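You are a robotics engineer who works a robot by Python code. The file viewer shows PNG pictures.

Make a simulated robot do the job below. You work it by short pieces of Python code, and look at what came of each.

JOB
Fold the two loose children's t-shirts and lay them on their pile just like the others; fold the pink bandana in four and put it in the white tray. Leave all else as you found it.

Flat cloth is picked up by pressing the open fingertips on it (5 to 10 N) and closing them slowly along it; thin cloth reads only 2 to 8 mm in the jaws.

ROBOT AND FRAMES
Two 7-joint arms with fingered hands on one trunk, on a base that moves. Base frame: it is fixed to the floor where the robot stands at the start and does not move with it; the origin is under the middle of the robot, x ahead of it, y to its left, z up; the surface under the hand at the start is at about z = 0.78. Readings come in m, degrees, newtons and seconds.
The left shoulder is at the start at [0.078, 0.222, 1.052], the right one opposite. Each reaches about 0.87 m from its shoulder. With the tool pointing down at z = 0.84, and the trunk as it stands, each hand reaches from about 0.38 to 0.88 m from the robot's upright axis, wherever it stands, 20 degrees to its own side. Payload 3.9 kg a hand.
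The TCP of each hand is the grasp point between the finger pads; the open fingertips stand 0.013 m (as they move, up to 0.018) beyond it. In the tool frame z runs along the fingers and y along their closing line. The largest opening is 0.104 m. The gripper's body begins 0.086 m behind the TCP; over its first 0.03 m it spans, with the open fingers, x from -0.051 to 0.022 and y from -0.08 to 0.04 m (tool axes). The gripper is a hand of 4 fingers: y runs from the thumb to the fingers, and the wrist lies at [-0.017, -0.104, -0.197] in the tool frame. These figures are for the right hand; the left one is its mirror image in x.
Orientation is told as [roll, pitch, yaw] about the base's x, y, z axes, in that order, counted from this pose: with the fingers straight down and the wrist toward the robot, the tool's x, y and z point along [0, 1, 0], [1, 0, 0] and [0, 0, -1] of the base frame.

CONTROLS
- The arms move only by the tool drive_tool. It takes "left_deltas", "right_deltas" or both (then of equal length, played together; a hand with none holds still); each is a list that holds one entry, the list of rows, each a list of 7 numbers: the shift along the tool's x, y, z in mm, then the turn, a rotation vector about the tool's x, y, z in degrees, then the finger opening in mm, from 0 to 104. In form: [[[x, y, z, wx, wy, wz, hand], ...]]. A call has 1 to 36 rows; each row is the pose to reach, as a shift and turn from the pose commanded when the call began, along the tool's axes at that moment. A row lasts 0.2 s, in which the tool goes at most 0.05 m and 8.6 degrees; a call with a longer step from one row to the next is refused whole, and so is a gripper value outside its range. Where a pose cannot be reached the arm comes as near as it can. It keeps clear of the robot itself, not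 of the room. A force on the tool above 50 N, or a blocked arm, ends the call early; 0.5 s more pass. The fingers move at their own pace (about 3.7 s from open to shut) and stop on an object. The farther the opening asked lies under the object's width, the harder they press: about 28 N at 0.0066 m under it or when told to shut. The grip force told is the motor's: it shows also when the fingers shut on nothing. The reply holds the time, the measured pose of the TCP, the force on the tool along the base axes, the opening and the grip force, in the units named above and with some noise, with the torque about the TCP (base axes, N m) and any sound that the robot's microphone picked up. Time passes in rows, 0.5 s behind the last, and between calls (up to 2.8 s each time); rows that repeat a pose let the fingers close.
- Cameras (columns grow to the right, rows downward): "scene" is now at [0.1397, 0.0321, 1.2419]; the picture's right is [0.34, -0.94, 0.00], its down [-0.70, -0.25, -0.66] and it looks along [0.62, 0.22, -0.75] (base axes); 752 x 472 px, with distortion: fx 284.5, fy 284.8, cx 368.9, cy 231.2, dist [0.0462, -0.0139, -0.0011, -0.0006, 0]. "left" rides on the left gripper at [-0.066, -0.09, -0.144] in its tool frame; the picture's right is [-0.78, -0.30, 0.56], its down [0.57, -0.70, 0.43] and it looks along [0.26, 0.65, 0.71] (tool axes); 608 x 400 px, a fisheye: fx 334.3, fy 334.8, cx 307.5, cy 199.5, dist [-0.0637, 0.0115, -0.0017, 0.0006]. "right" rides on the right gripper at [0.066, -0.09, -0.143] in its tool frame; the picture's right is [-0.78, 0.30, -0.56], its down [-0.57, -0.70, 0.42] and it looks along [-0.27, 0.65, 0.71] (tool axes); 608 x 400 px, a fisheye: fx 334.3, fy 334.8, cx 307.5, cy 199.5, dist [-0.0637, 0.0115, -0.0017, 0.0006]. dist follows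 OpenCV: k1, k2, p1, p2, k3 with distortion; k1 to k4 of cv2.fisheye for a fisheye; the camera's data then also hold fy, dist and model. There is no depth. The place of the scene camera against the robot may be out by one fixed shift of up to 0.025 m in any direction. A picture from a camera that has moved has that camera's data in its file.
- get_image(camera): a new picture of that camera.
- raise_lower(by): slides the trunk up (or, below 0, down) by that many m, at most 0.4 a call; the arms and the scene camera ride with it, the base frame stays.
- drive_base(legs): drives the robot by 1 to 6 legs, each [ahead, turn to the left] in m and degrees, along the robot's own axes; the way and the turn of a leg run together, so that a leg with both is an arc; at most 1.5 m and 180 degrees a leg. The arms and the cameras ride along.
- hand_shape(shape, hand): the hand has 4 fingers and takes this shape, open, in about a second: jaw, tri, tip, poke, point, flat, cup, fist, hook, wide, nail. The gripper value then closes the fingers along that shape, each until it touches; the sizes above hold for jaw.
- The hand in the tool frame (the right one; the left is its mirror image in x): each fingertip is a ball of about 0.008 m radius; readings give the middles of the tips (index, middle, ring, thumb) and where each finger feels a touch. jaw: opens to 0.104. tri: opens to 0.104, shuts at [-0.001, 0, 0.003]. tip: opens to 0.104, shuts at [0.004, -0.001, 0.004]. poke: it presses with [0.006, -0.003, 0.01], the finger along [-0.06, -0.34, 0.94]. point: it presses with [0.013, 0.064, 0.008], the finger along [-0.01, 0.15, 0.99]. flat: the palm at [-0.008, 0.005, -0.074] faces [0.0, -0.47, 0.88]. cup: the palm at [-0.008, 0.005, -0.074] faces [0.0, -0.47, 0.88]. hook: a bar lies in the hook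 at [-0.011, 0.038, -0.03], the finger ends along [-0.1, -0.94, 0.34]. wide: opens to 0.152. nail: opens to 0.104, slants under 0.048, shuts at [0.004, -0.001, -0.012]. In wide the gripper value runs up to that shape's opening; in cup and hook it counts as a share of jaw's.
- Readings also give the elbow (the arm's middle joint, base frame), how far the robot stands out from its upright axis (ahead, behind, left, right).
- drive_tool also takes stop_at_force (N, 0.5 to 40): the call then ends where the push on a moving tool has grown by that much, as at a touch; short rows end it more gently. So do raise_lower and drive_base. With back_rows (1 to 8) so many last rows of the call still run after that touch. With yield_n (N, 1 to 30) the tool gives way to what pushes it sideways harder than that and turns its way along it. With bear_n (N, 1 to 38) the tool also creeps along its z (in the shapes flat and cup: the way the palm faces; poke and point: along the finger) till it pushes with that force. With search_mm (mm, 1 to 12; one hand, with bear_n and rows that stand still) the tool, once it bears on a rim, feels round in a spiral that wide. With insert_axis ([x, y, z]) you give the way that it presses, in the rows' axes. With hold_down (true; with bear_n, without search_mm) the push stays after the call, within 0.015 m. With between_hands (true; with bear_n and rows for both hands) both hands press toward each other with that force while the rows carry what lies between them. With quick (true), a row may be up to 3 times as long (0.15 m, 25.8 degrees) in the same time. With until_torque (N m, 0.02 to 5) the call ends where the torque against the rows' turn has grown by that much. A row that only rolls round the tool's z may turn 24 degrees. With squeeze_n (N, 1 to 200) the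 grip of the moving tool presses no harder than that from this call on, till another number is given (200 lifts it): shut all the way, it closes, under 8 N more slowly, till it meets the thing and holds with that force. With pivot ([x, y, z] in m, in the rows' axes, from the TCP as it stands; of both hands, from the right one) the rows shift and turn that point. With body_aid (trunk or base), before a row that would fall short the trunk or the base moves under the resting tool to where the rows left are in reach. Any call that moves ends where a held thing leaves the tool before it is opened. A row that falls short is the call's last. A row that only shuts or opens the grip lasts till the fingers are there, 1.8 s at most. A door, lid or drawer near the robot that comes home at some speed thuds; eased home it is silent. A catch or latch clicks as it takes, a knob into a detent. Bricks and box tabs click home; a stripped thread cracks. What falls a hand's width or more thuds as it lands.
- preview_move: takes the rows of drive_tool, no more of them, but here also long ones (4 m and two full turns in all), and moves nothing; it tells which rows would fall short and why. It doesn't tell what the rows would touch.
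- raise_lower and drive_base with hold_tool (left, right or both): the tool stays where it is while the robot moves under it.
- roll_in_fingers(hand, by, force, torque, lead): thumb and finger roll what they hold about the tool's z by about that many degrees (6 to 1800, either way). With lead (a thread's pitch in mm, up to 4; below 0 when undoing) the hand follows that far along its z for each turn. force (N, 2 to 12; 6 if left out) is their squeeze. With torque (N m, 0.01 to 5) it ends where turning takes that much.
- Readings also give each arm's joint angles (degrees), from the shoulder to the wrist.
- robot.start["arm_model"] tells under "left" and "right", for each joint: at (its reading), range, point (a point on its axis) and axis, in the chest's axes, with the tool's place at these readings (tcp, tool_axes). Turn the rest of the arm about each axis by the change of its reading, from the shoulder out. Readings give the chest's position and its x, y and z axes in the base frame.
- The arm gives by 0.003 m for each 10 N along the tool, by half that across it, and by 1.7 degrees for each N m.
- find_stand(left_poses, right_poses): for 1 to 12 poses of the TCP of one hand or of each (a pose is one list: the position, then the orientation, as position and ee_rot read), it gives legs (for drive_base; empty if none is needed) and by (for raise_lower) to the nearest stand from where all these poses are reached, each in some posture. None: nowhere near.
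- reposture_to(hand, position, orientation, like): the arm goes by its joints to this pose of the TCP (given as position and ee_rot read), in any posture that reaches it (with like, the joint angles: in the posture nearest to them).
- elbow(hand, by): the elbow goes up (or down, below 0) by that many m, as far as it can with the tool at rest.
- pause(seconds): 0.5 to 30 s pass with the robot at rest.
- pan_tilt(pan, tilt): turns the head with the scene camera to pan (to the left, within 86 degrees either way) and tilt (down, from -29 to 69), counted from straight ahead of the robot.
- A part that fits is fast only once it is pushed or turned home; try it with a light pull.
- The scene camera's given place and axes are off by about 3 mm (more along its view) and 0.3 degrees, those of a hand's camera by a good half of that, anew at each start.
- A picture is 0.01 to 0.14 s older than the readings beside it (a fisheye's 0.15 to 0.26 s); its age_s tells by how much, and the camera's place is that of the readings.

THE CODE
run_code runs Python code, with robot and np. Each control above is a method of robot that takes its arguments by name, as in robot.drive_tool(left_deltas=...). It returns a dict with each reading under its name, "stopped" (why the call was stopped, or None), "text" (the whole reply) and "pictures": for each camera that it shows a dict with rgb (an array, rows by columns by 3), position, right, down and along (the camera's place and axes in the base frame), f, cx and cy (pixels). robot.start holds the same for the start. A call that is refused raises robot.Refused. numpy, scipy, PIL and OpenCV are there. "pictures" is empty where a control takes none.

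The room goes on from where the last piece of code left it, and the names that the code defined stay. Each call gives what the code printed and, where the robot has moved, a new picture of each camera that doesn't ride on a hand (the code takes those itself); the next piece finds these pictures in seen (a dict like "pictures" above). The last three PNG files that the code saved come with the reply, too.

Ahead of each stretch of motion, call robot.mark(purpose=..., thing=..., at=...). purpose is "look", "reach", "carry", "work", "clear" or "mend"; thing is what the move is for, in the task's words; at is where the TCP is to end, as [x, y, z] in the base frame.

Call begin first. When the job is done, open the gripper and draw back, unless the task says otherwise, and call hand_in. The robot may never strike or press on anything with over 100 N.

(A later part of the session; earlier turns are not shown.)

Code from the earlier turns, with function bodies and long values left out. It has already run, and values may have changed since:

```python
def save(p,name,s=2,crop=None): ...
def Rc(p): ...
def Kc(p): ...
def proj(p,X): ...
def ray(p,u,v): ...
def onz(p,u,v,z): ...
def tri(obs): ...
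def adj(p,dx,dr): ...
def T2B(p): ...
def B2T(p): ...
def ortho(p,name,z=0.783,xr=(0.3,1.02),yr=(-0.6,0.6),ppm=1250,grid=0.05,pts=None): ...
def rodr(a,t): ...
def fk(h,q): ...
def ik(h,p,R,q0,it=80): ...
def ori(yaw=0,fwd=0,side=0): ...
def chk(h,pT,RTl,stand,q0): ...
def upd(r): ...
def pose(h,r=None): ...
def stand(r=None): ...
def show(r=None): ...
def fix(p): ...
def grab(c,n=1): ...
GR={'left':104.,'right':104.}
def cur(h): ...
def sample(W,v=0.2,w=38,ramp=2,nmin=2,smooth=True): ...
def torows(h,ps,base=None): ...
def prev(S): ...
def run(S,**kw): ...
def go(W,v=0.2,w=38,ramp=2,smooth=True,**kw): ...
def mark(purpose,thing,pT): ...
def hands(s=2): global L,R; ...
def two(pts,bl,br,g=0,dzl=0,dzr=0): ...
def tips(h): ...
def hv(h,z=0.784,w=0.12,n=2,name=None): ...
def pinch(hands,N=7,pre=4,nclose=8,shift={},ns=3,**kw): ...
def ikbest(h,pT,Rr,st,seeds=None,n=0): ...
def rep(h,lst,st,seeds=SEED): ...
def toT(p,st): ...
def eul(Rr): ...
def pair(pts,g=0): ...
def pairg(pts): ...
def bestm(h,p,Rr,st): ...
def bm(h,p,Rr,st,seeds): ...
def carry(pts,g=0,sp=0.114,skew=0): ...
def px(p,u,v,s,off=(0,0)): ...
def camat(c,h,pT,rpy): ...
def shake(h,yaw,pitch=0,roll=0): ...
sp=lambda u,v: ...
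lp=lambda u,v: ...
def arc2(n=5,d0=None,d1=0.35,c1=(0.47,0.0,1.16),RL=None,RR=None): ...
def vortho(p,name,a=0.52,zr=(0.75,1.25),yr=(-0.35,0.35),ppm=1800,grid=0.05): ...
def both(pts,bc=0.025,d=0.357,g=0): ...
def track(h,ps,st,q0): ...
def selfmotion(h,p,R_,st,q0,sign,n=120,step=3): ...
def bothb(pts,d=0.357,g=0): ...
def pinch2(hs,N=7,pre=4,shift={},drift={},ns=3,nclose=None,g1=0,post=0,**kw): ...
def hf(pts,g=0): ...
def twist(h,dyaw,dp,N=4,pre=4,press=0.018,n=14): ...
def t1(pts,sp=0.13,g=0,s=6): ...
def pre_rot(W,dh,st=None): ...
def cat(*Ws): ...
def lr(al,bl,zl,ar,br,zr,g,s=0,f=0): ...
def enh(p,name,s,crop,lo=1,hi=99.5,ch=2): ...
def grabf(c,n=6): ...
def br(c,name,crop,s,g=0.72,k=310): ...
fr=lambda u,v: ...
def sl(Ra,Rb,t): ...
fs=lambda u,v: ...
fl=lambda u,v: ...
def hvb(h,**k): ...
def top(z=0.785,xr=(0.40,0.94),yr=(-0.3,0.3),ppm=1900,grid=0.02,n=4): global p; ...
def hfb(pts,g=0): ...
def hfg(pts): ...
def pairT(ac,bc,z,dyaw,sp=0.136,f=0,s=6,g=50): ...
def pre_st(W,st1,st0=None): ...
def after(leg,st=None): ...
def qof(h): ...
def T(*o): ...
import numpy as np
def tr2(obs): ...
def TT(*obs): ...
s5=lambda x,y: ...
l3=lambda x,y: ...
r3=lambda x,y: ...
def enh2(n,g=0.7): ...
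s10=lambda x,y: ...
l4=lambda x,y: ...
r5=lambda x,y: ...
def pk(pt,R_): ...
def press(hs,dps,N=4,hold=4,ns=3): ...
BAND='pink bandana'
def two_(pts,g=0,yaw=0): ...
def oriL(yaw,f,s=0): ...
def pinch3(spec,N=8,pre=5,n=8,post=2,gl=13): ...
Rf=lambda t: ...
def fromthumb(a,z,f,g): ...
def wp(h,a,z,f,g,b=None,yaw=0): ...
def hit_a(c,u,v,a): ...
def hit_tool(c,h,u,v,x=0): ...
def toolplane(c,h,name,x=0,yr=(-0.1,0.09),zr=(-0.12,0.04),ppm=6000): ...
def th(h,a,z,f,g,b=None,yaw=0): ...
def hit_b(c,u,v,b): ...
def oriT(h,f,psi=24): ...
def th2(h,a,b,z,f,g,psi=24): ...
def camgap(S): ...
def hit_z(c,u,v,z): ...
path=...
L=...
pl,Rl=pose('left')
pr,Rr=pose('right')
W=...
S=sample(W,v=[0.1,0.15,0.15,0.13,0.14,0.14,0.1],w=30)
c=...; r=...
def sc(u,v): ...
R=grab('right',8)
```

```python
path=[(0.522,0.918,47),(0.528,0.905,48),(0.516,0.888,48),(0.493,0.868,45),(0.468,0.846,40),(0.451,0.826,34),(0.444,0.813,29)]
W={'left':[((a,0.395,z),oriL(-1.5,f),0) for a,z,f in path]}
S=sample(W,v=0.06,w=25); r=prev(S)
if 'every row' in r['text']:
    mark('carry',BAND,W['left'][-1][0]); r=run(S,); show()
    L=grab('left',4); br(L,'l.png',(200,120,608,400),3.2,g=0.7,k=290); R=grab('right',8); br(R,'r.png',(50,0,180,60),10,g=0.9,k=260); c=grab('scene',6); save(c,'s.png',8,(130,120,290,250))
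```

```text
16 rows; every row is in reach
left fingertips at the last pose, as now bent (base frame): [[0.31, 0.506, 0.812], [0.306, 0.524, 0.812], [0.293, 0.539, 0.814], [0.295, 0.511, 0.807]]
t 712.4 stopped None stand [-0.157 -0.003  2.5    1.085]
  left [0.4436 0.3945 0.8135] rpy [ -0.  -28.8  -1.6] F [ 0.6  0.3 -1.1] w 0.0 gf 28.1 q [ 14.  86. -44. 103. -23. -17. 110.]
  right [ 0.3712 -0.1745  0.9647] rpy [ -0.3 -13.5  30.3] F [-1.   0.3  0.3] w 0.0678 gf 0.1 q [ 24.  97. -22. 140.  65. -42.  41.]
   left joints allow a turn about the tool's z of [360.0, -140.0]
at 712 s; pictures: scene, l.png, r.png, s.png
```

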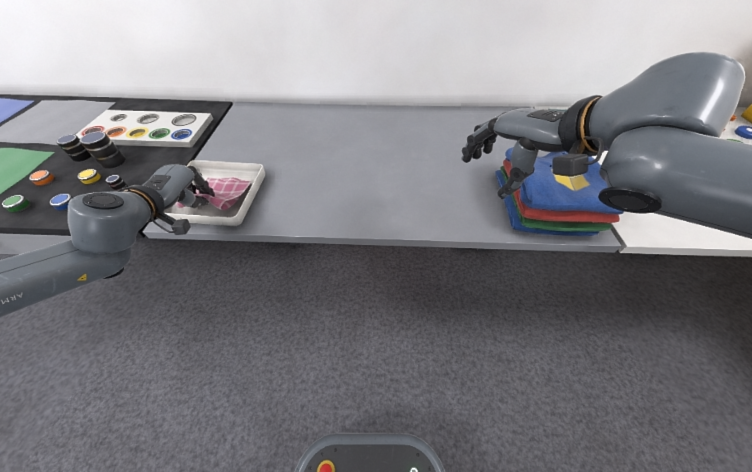

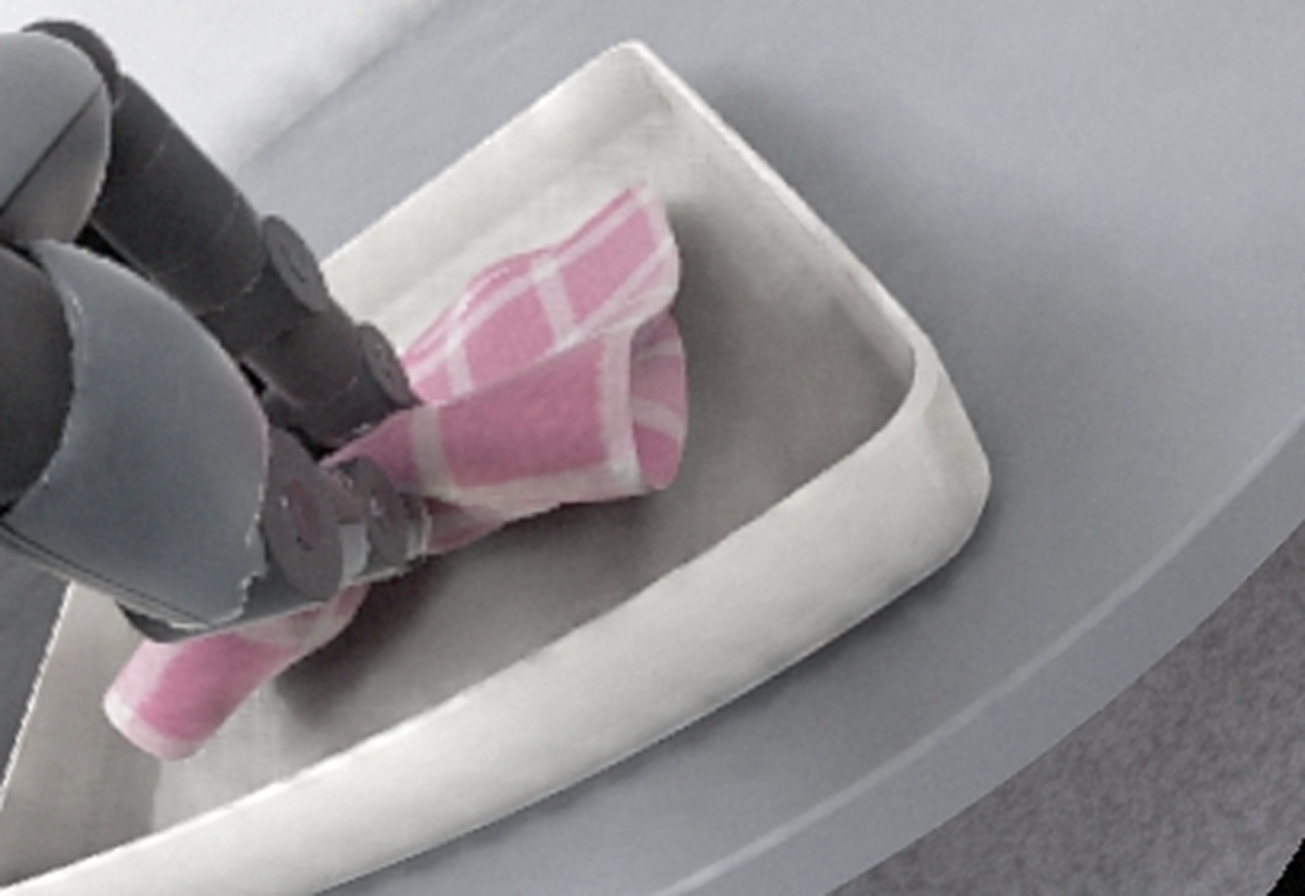

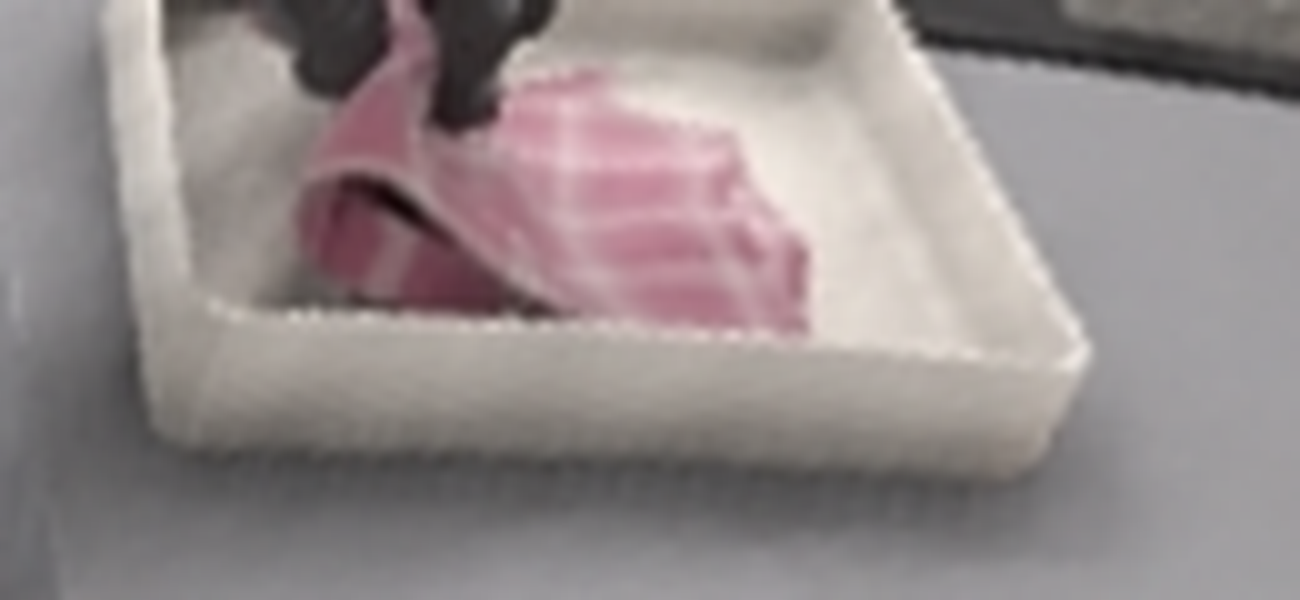

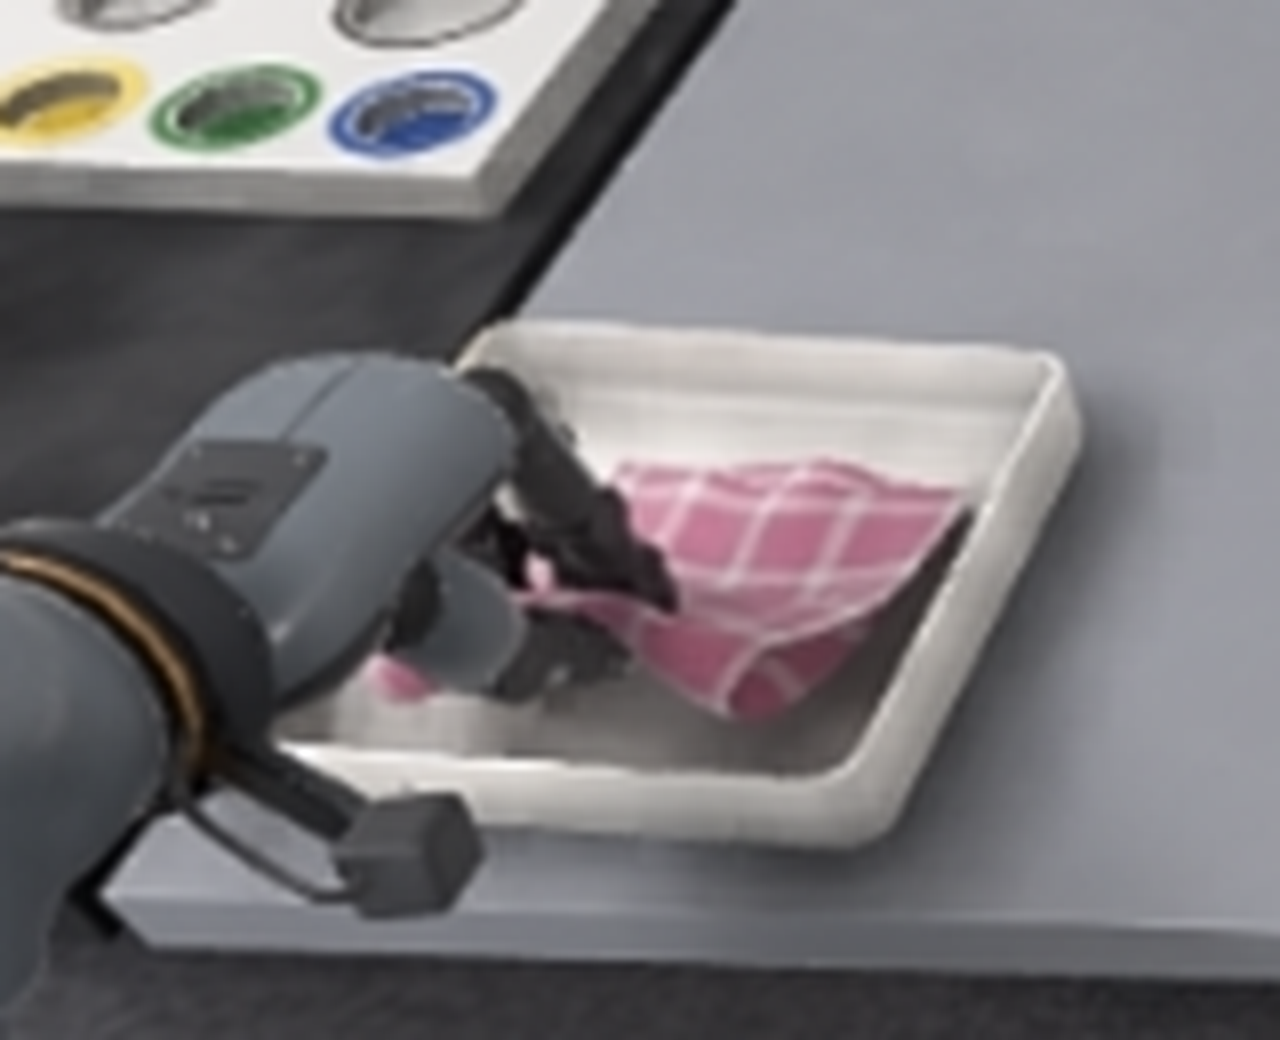

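```python
t=tips('left')[3]; print(t)
def thL(a,z,f,g,b=0.395): return th('left',a,z,f,g,b=b,yaw=0)
W={'left':[thL(t[0]-0.001,t[2]-0.002,29,13),thL(0.430,0.806,27,30),thL(0.419,0.814,24,42),thL(0.410,0.838,22,48),thL(0.40,0.885,22,52,0.39)]}
S=sample(W,v=[0.04,0.04,0.04,0.06,0.1],w=25,ramp=1); r=prev(S)
if 'every row' in r['text']:
    mark('clear',BAND,W['left'][-1][0]); r=run(S); show()
    L=grab('left',4); save(L,'l.png',2); enh2('l.png'); R=grab('right',8); br(R,'r.png',(50,0,180,60),10,g=0.9,k=260); c=grab('scene',6); save(c,'s.png',8,(130,120,290,250))
```

```text
[0.4376 0.3966 0.8072]
13 rows; every row is in reach
left fingertips at the last pose, as now bent (base frame): [[0.299, 0.498, 0.898], [0.294, 0.516, 0.899], [0.282, 0.53, 0.901], [0.283, 0.503, 0.895]]
t 715.5 stopped None stand [-0.157 -0.003  2.5    1.085]
  left [0.4305 0.3904 0.9011] rpy [ -0.1 -22.   -0. ] F [ 0.5  0.5 -1.1] w 0.0506 gf 0.0 q [ 38. 104. -61. 119.  16. -22.  88.]
  right [ 0.3712 -0.1744  0.9647] rpy [ -0.3 -13.5  30.4] F [-0.9  0.3  0.2] w 0.0678 gf 0.0 q [ 24.  97. -22. 140.  65. -42.  41.]
   left joints allow a turn about the tool's z of [10.0, -130.0]
at 715 s; pictures: scene, l.png, r.png, s.png
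```

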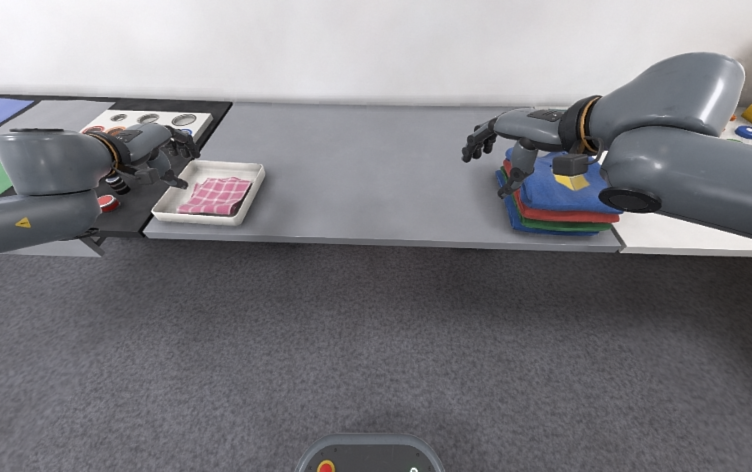

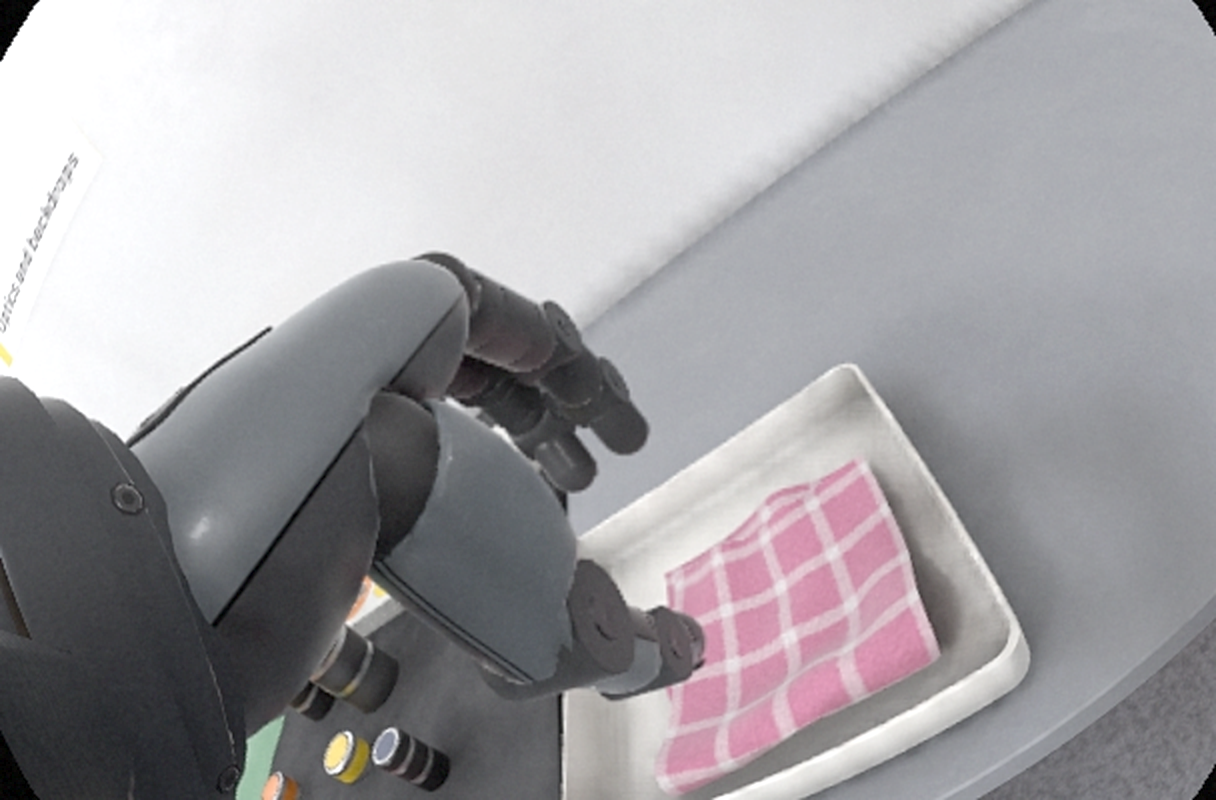

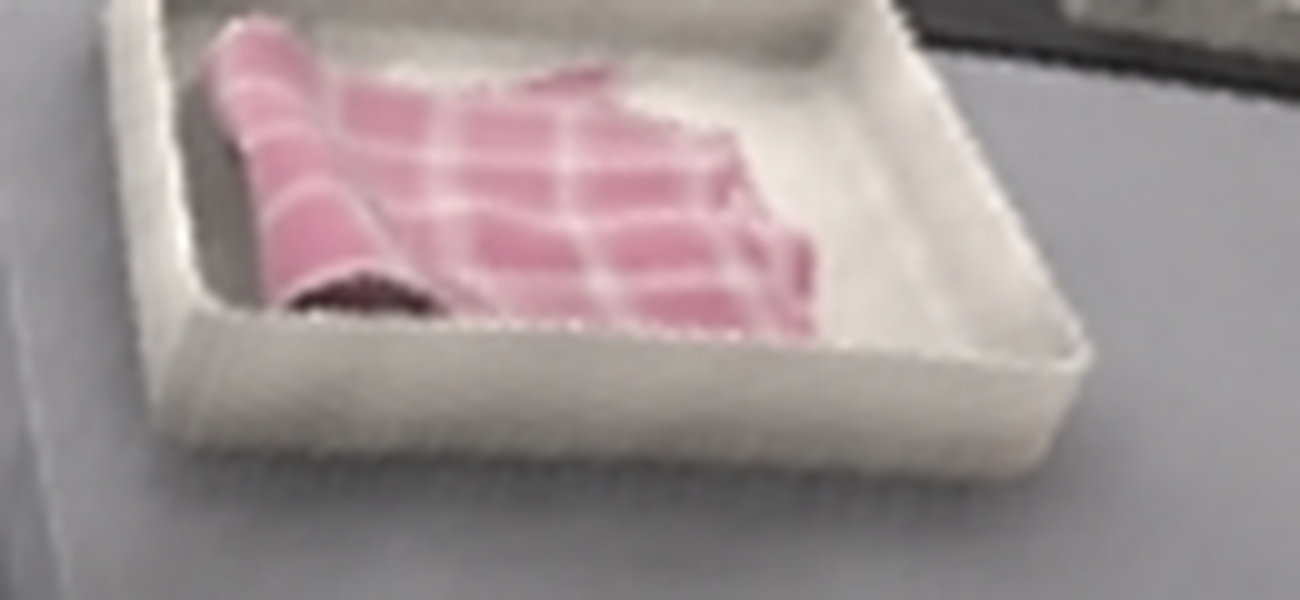

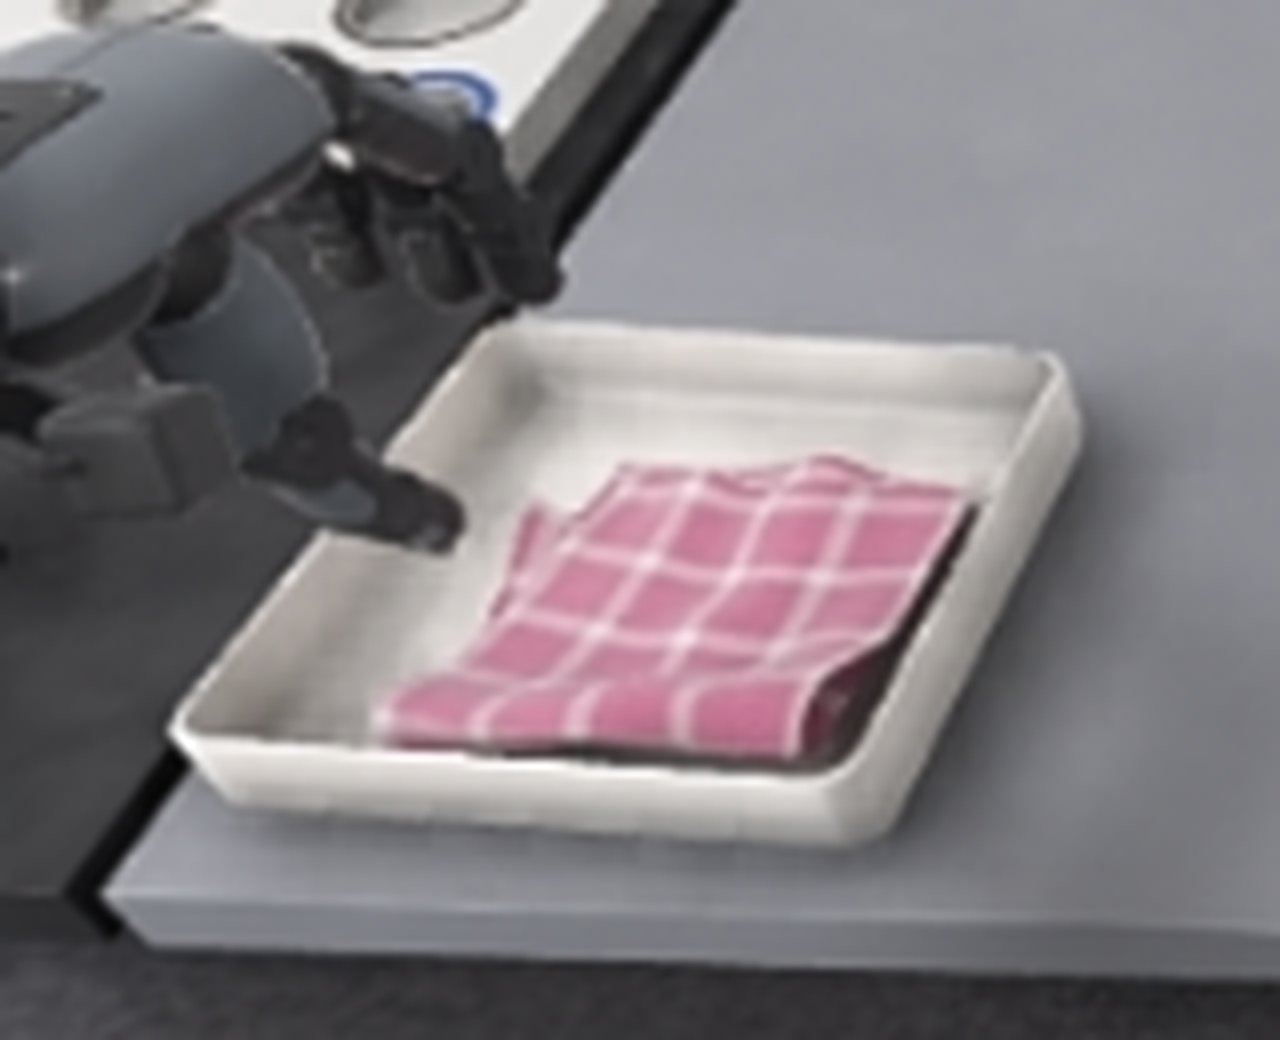

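```python
c=grab('scene',12); L=grab('left',8); R=grab('right',12)
ortho(c,'o.png',z=0.790,xr=(0.37,0.60),yr=(0.29,0.51),ppm=4200,grid=0.02)
ortho(L,'lo.png',z=0.790,xr=(0.37,0.60),yr=(0.29,0.51),ppm=4200,grid=0.02); enh2('lo.png',0.8)
br(L,'l.png',(315,215,485,400),6,g=0.9,k=280)
def s8(u,v): return (c,130+u/8,120+v/8)
def r10(u,v): return (R,50+u/10,v/10)
print('top far-left',TT(s8(622,463),r10(735,133)),TT(s8(622,463),(L,667/2,575/2)))
print('bottom far-left',TT(s8(532,500),r10(615,68)))
print('top far-right',TT(s8(975,492),(L,860/2,460/2)))
print('near-right',TT(s8(800,745),(L,938/2,655/2)),'near-left',TT(s8(378,718),(L,660/2,780/2)))
```

```text
top far-left (array([0.53 , 0.431, 0.795]), [0.0018, 0.0018]) (array([0.556, 0.453, 0.769]), [0.0011, 0.0011])
bottom far-left (array([0.5  , 0.441, 0.804]), [0.0008, 0.0008])
top far-right (array([0.541, 0.33 , 0.776]), [0.0008, 0.0008])
near-right (array([0.417, 0.339, 0.787]), [0.0022, 0.0022]) near-left (array([0.423, 0.462, 0.786]), [0.0015, 0.0015])
at 715 s; pictures: o.png, lo.png, l.png
```

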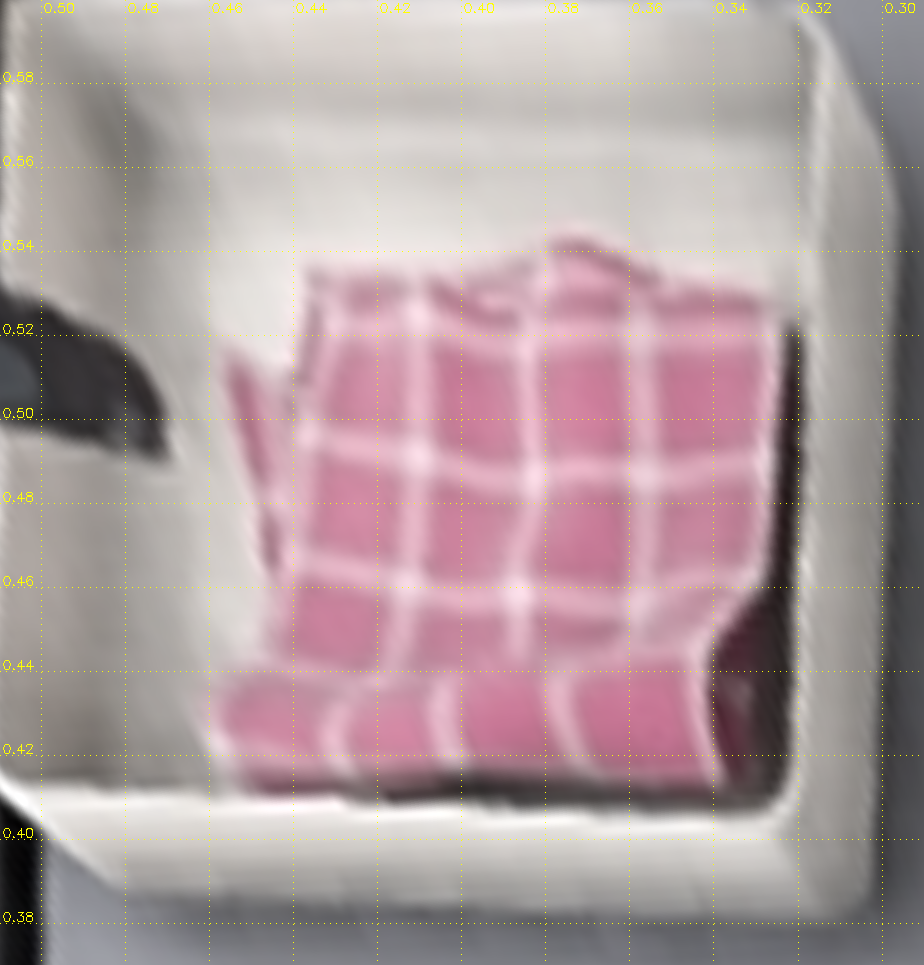

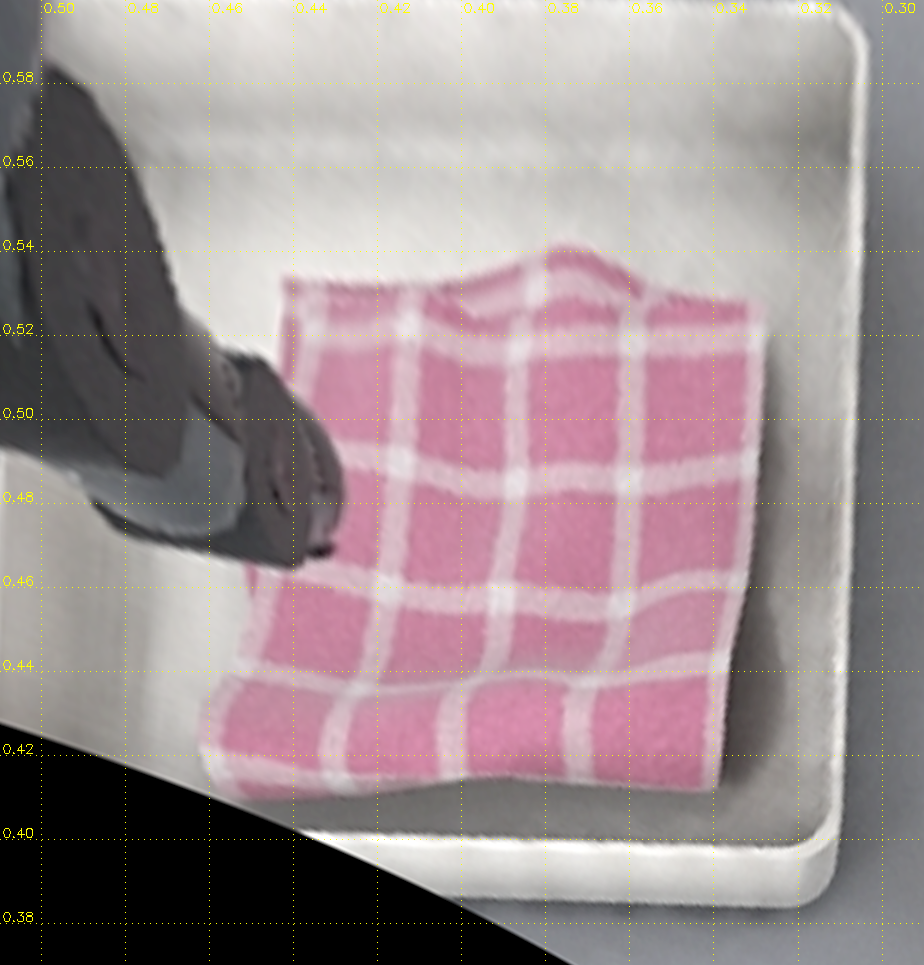

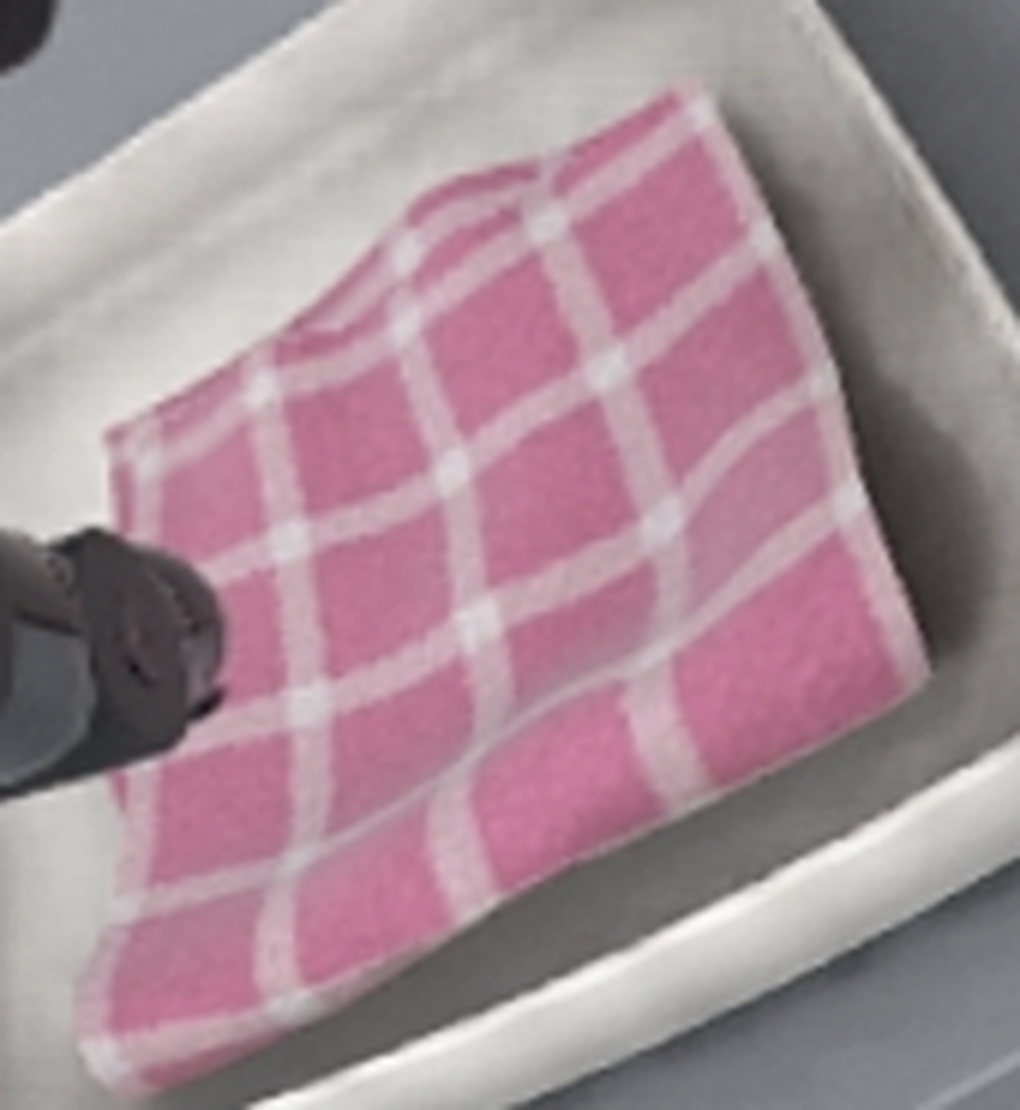

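```python
br(R,'r.png',(66,0,138,38),19,g=1.1,k=290); br(c,'s.png',(172,172,256,220),16,g=1.1,k=290)
for nm,s_,r_ in [('l2 a',(570,548),(570,108)),('l2 b',(648,562),(570,155)),('l2 c',(735,575),(580,215)),('l2 d',(825,577),(595,275)),('l3 b',(600,630),(440,150)),('l3 c',(688,640),(437,210)),('topcorner',(622,463),(735,133)),('botcorner',(532,500),(615,68))]:
    print(nm,TT(s8(*s_),r10(*r_)))
```

```text
l2 a (array([0.487, 0.427, 0.8  ]), [0.0021, 0.0021])
l2 b (array([0.48 , 0.4  , 0.802]), [0.0022, 0.0022])
l2 c (array([0.475, 0.373, 0.802]), [0.0024, 0.0024])
l2 d (array([0.471, 0.343, 0.805]), [0.0015, 0.0015])
l3 b (array([0.452, 0.403, 0.8  ]), [0.0017, 0.0017])
l3 c (array([0.446, 0.375, 0.802]), [0.0008, 0.0008])
topcorner (array([0.53 , 0.431, 0.795]), [0.0018, 0.0018])
botcorner (array([0.5  , 0.441, 0.804]), [0.0008, 0.0008])
at 715 s; pictures: r.png, s.png
```

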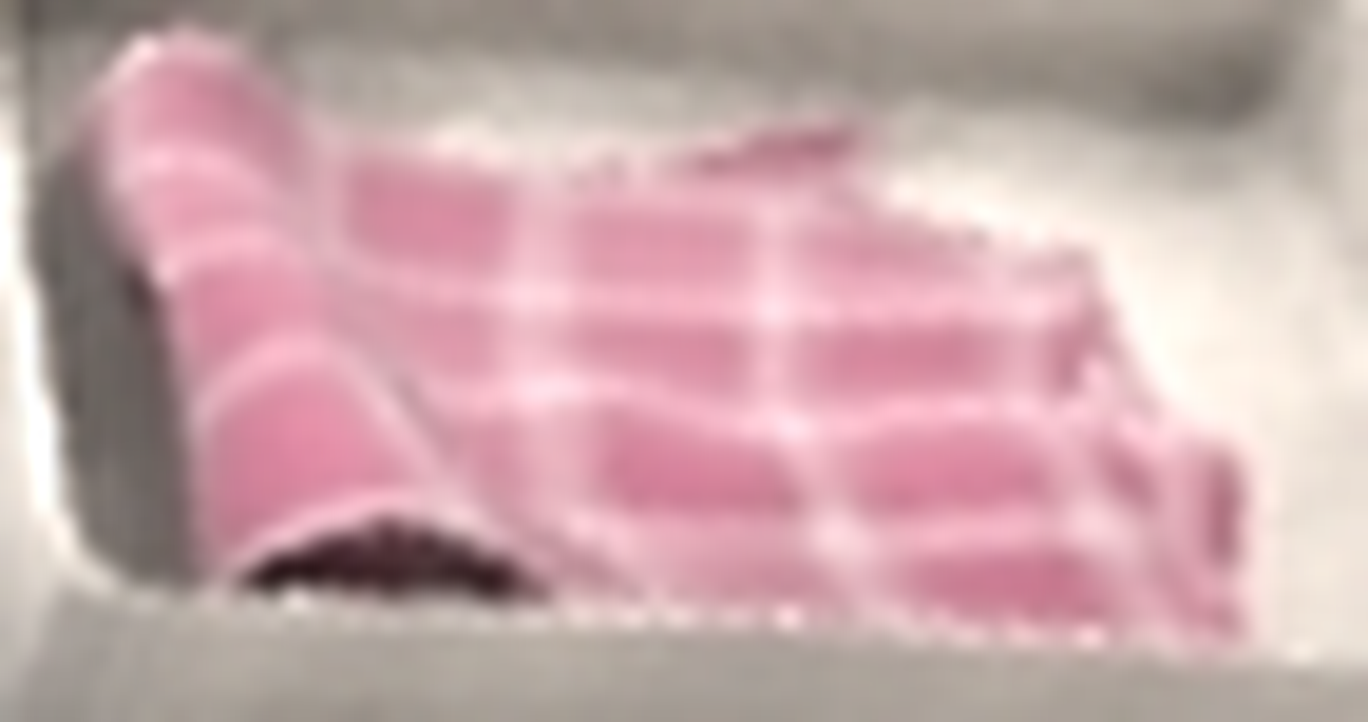

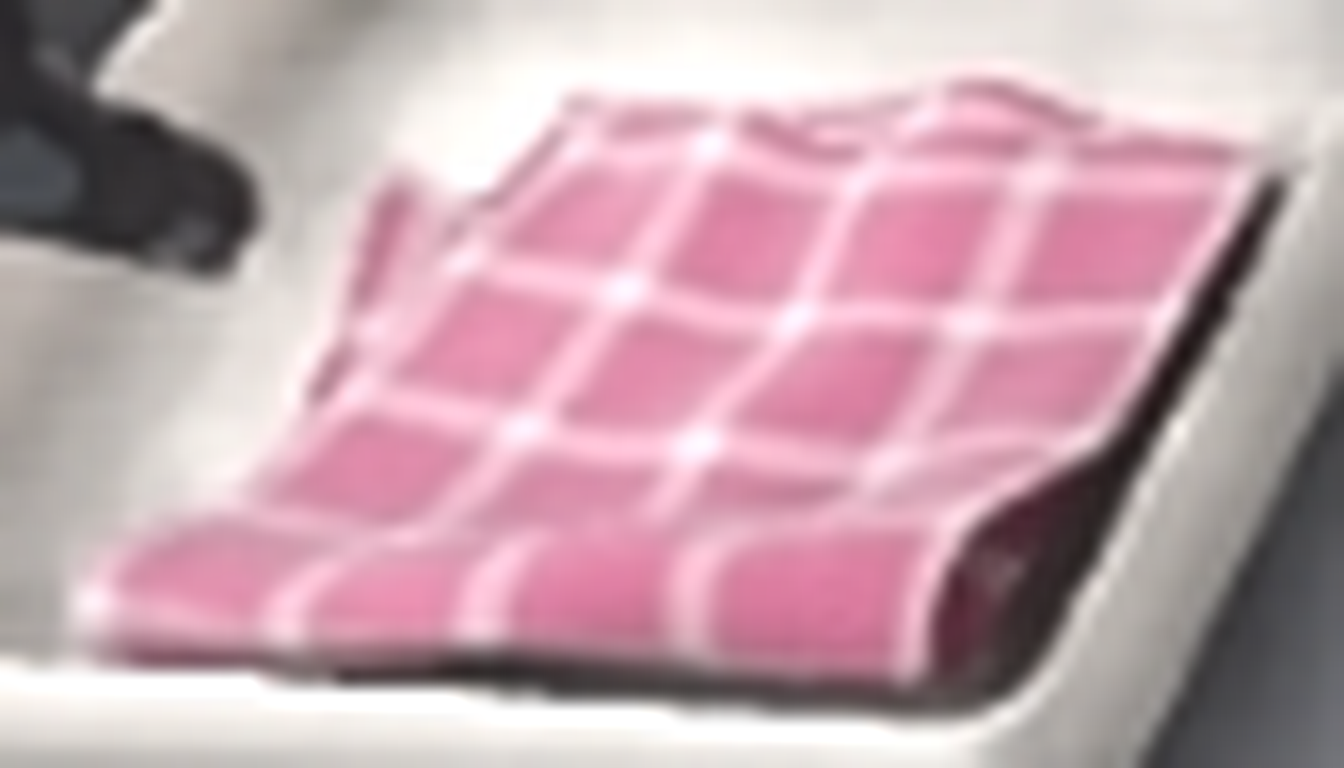

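```python
W={'left':[((0.475,0.397,0.868),oriT('left',2,5),50),((0.494,0.401,0.836),oriT('left',-11,8),50),((0.495,0.401,0.821),oriT('left',-12,8),50)]}
S=sample(W,v=0.1,w=30); r=prev(S)
if 'every row' in r['text']:
    mark('mend',BAND,W['left'][-1][0]); r=run(S); show(); print(tips('left'))
    L=grab('left',6); ortho(L,'lo.png',z=0.787,xr=(0.39,0.60),yr=(0.29,0.51),ppm=4200,grid=0.02,pts=tips('left')); enh2('lo.png',0.7)
    R=grab('right',8); br(R,'r.png',(66,0,150,40),16,g=1.0,k=290); c=grab('scene',8); save(c,'s.png',8,(130,120,290,250))
```

```text
8 rows; every row is in reach
left fingertips at the last pose, as now bent (base frame): [[0.382, 0.533, 0.811], [0.375, 0.552, 0.809], [0.369, 0.573, 0.81], [0.316, 0.522, 0.825]]
t 717.7 stopped None stand [-0.157 -0.003  2.5    1.086]
  left [0.4947 0.4012 0.8204] rpy [-8.  12.1  0.1] F [ 0.6 -0.1 -1.1] w 0.0502 gf 0.1 q [ 65.  72. -71.  80.  91. -53.  22.]
  right [ 0.3714 -0.1747  0.9646] rpy [ -0.3 -13.5  30.4] F [-1.  -0.1  0.1] w 0.0678 gf 0.1 q [ 24.  97. -22. 140.  65. -42.  41.]
   left joints allow a turn about the tool's z of [50.0, -100.0]
[array([0.5272, 0.3906, 0.8109]), array([0.526 , 0.4116, 0.8087]), array([0.5253, 0.4325, 0.8094]), array([0.4606, 0.4008, 0.8244])]
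at 718 s; pictures: scene, lo.png, r.png, s.png
```

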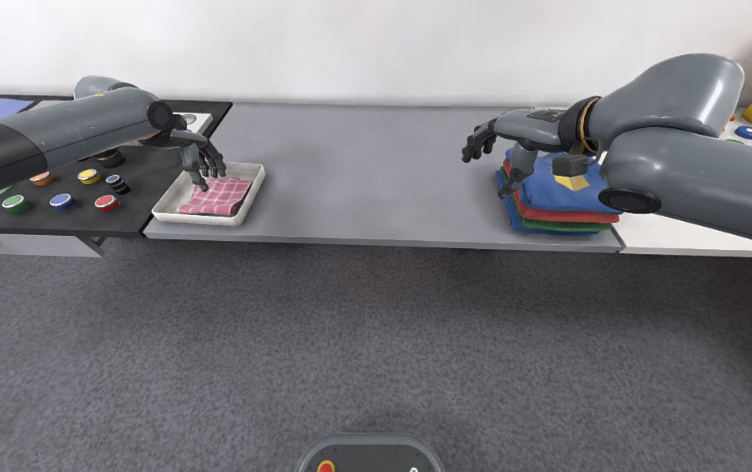

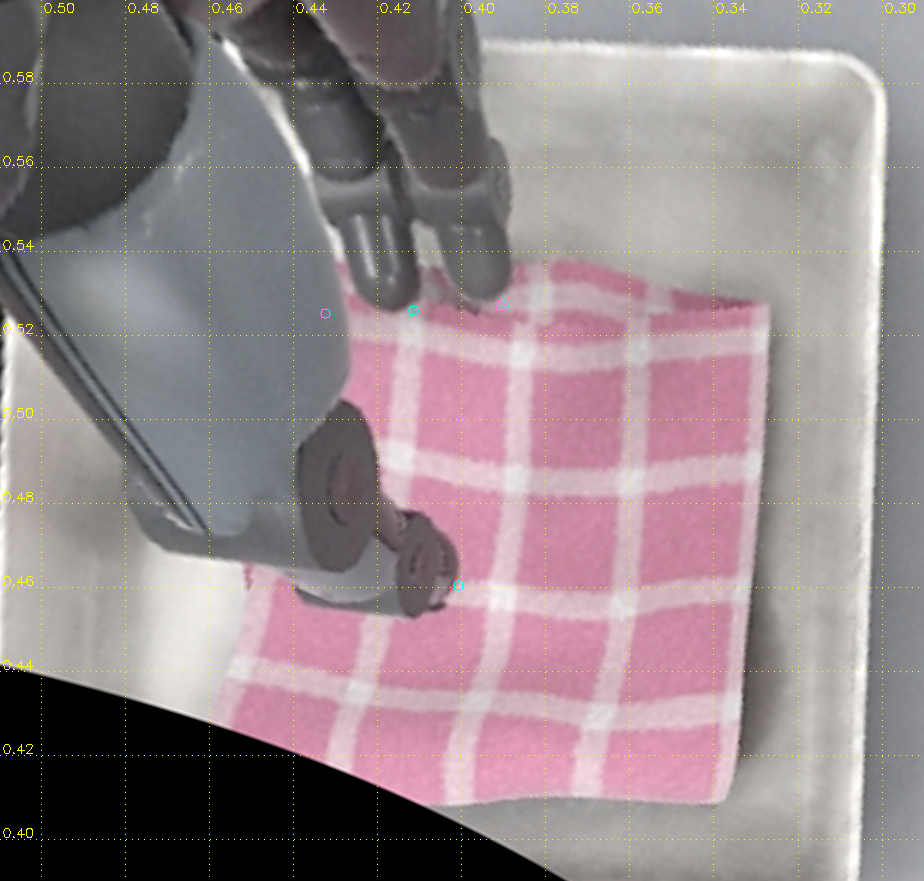

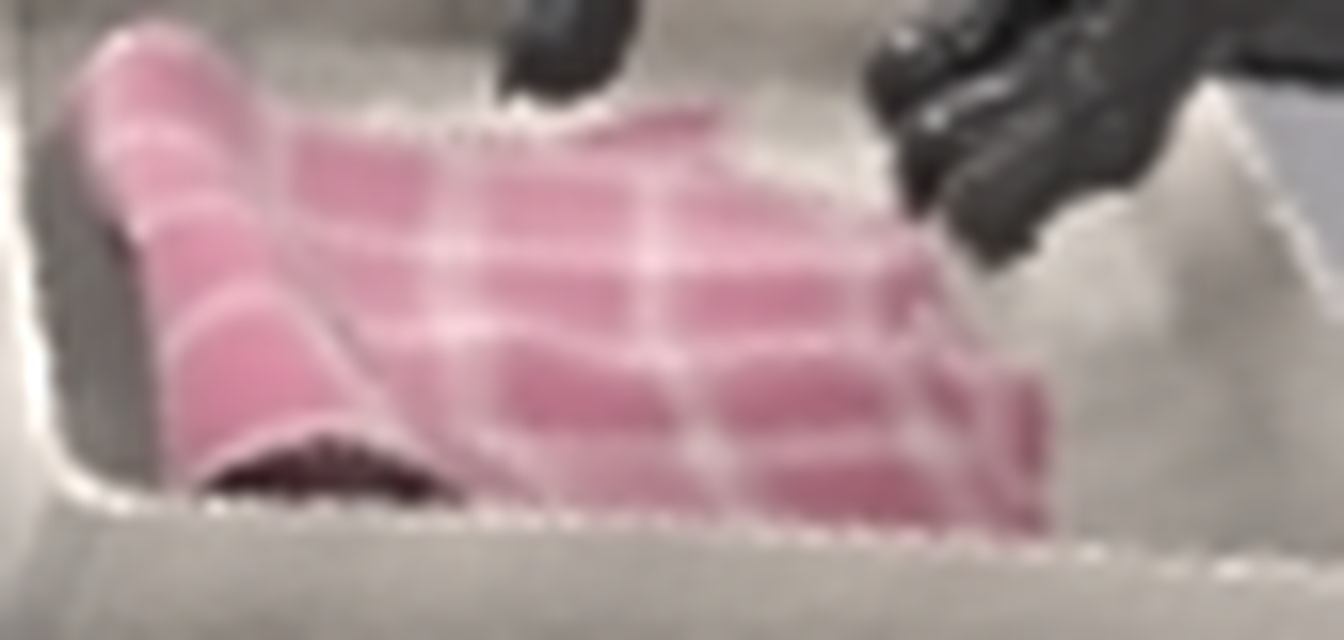

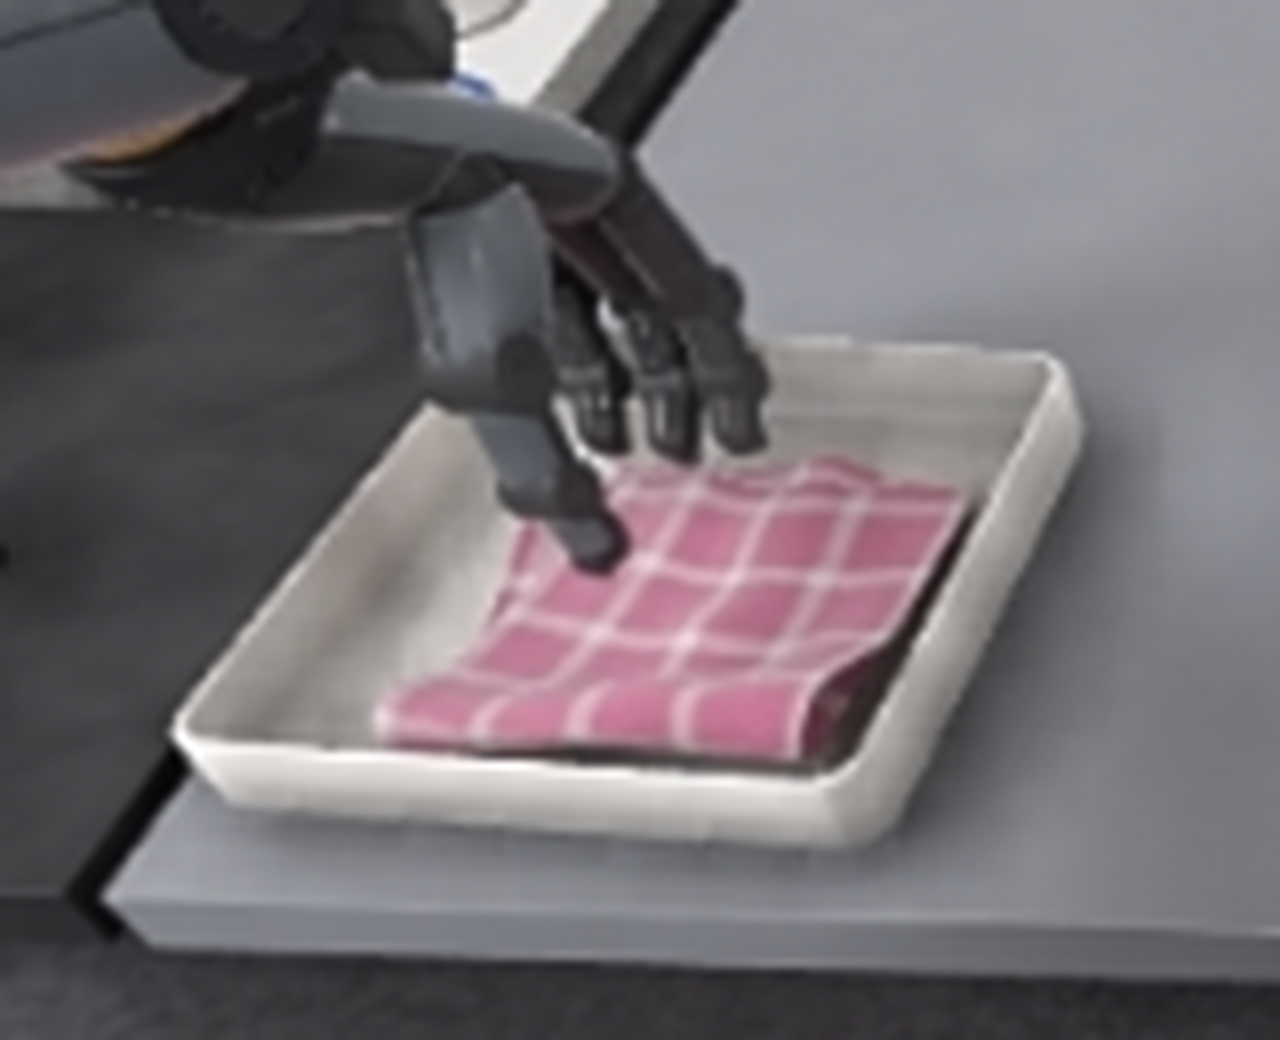

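```python
p0,R_=pose('left'); g=GR['left']
e=np.array([0.000,0.001,-0.012]); d=np.array([-0.019,0.008,0])
ps=[(p0+e*min(1,(i+1)/3),R_,g) for i in range(7)]+[(p0+e+d*t,R_,g) for t in (0.12,0.32,0.55,0.75,0.92,1)]
mark('mend',BAND,p0+e+d+[0,0,-0.005])
r=upd(robot.drive_tool(left_deltas=[torows('left',ps)],bear_n=3)); show(); print(tips('left'))
L=grab('left',6); ortho(L,'lo.png',z=0.787,xr=(0.39,0.60),yr=(0.29,0.51),ppm=4200,grid=0.02,pts=tips('left')); enh2('lo.png',0.7)
R=grab('right',8); br(R,'r.png',(66,0,150,40),16,g=1.0,k=290); c=grab('scene',8); save(c,'s.png',8,(130,120,290,250))
```

```text
t 720.7 stopped None stand [-0.158 -0.003  2.5    1.086]
  left [0.4751 0.4087 0.804 ] rpy [-7.9 11.6  0. ] F [ 1.5 -0.   2.4] w 0.0502 gf 0.0 q [ 61.  76. -71.  84.  90. -50.  23.]
  right [ 0.371  -0.1748  0.9648] rpy [ -0.3 -13.6  30.4] F [-1.  0.  0.] w 0.0678 gf 0.1 q [ 24.  97. -22. 140.  65. -42.  41.]
   left joints allow a turn about the tool's z of [50.0, -110.0]
[array([0.5076, 0.3981, 0.7947]), array([0.5065, 0.4192, 0.7926]), array([0.5059, 0.44  , 0.7933]), array([0.4409, 0.4084, 0.8077])]
at 721 s; pictures: scene, lo.png, r.png, s.png
```

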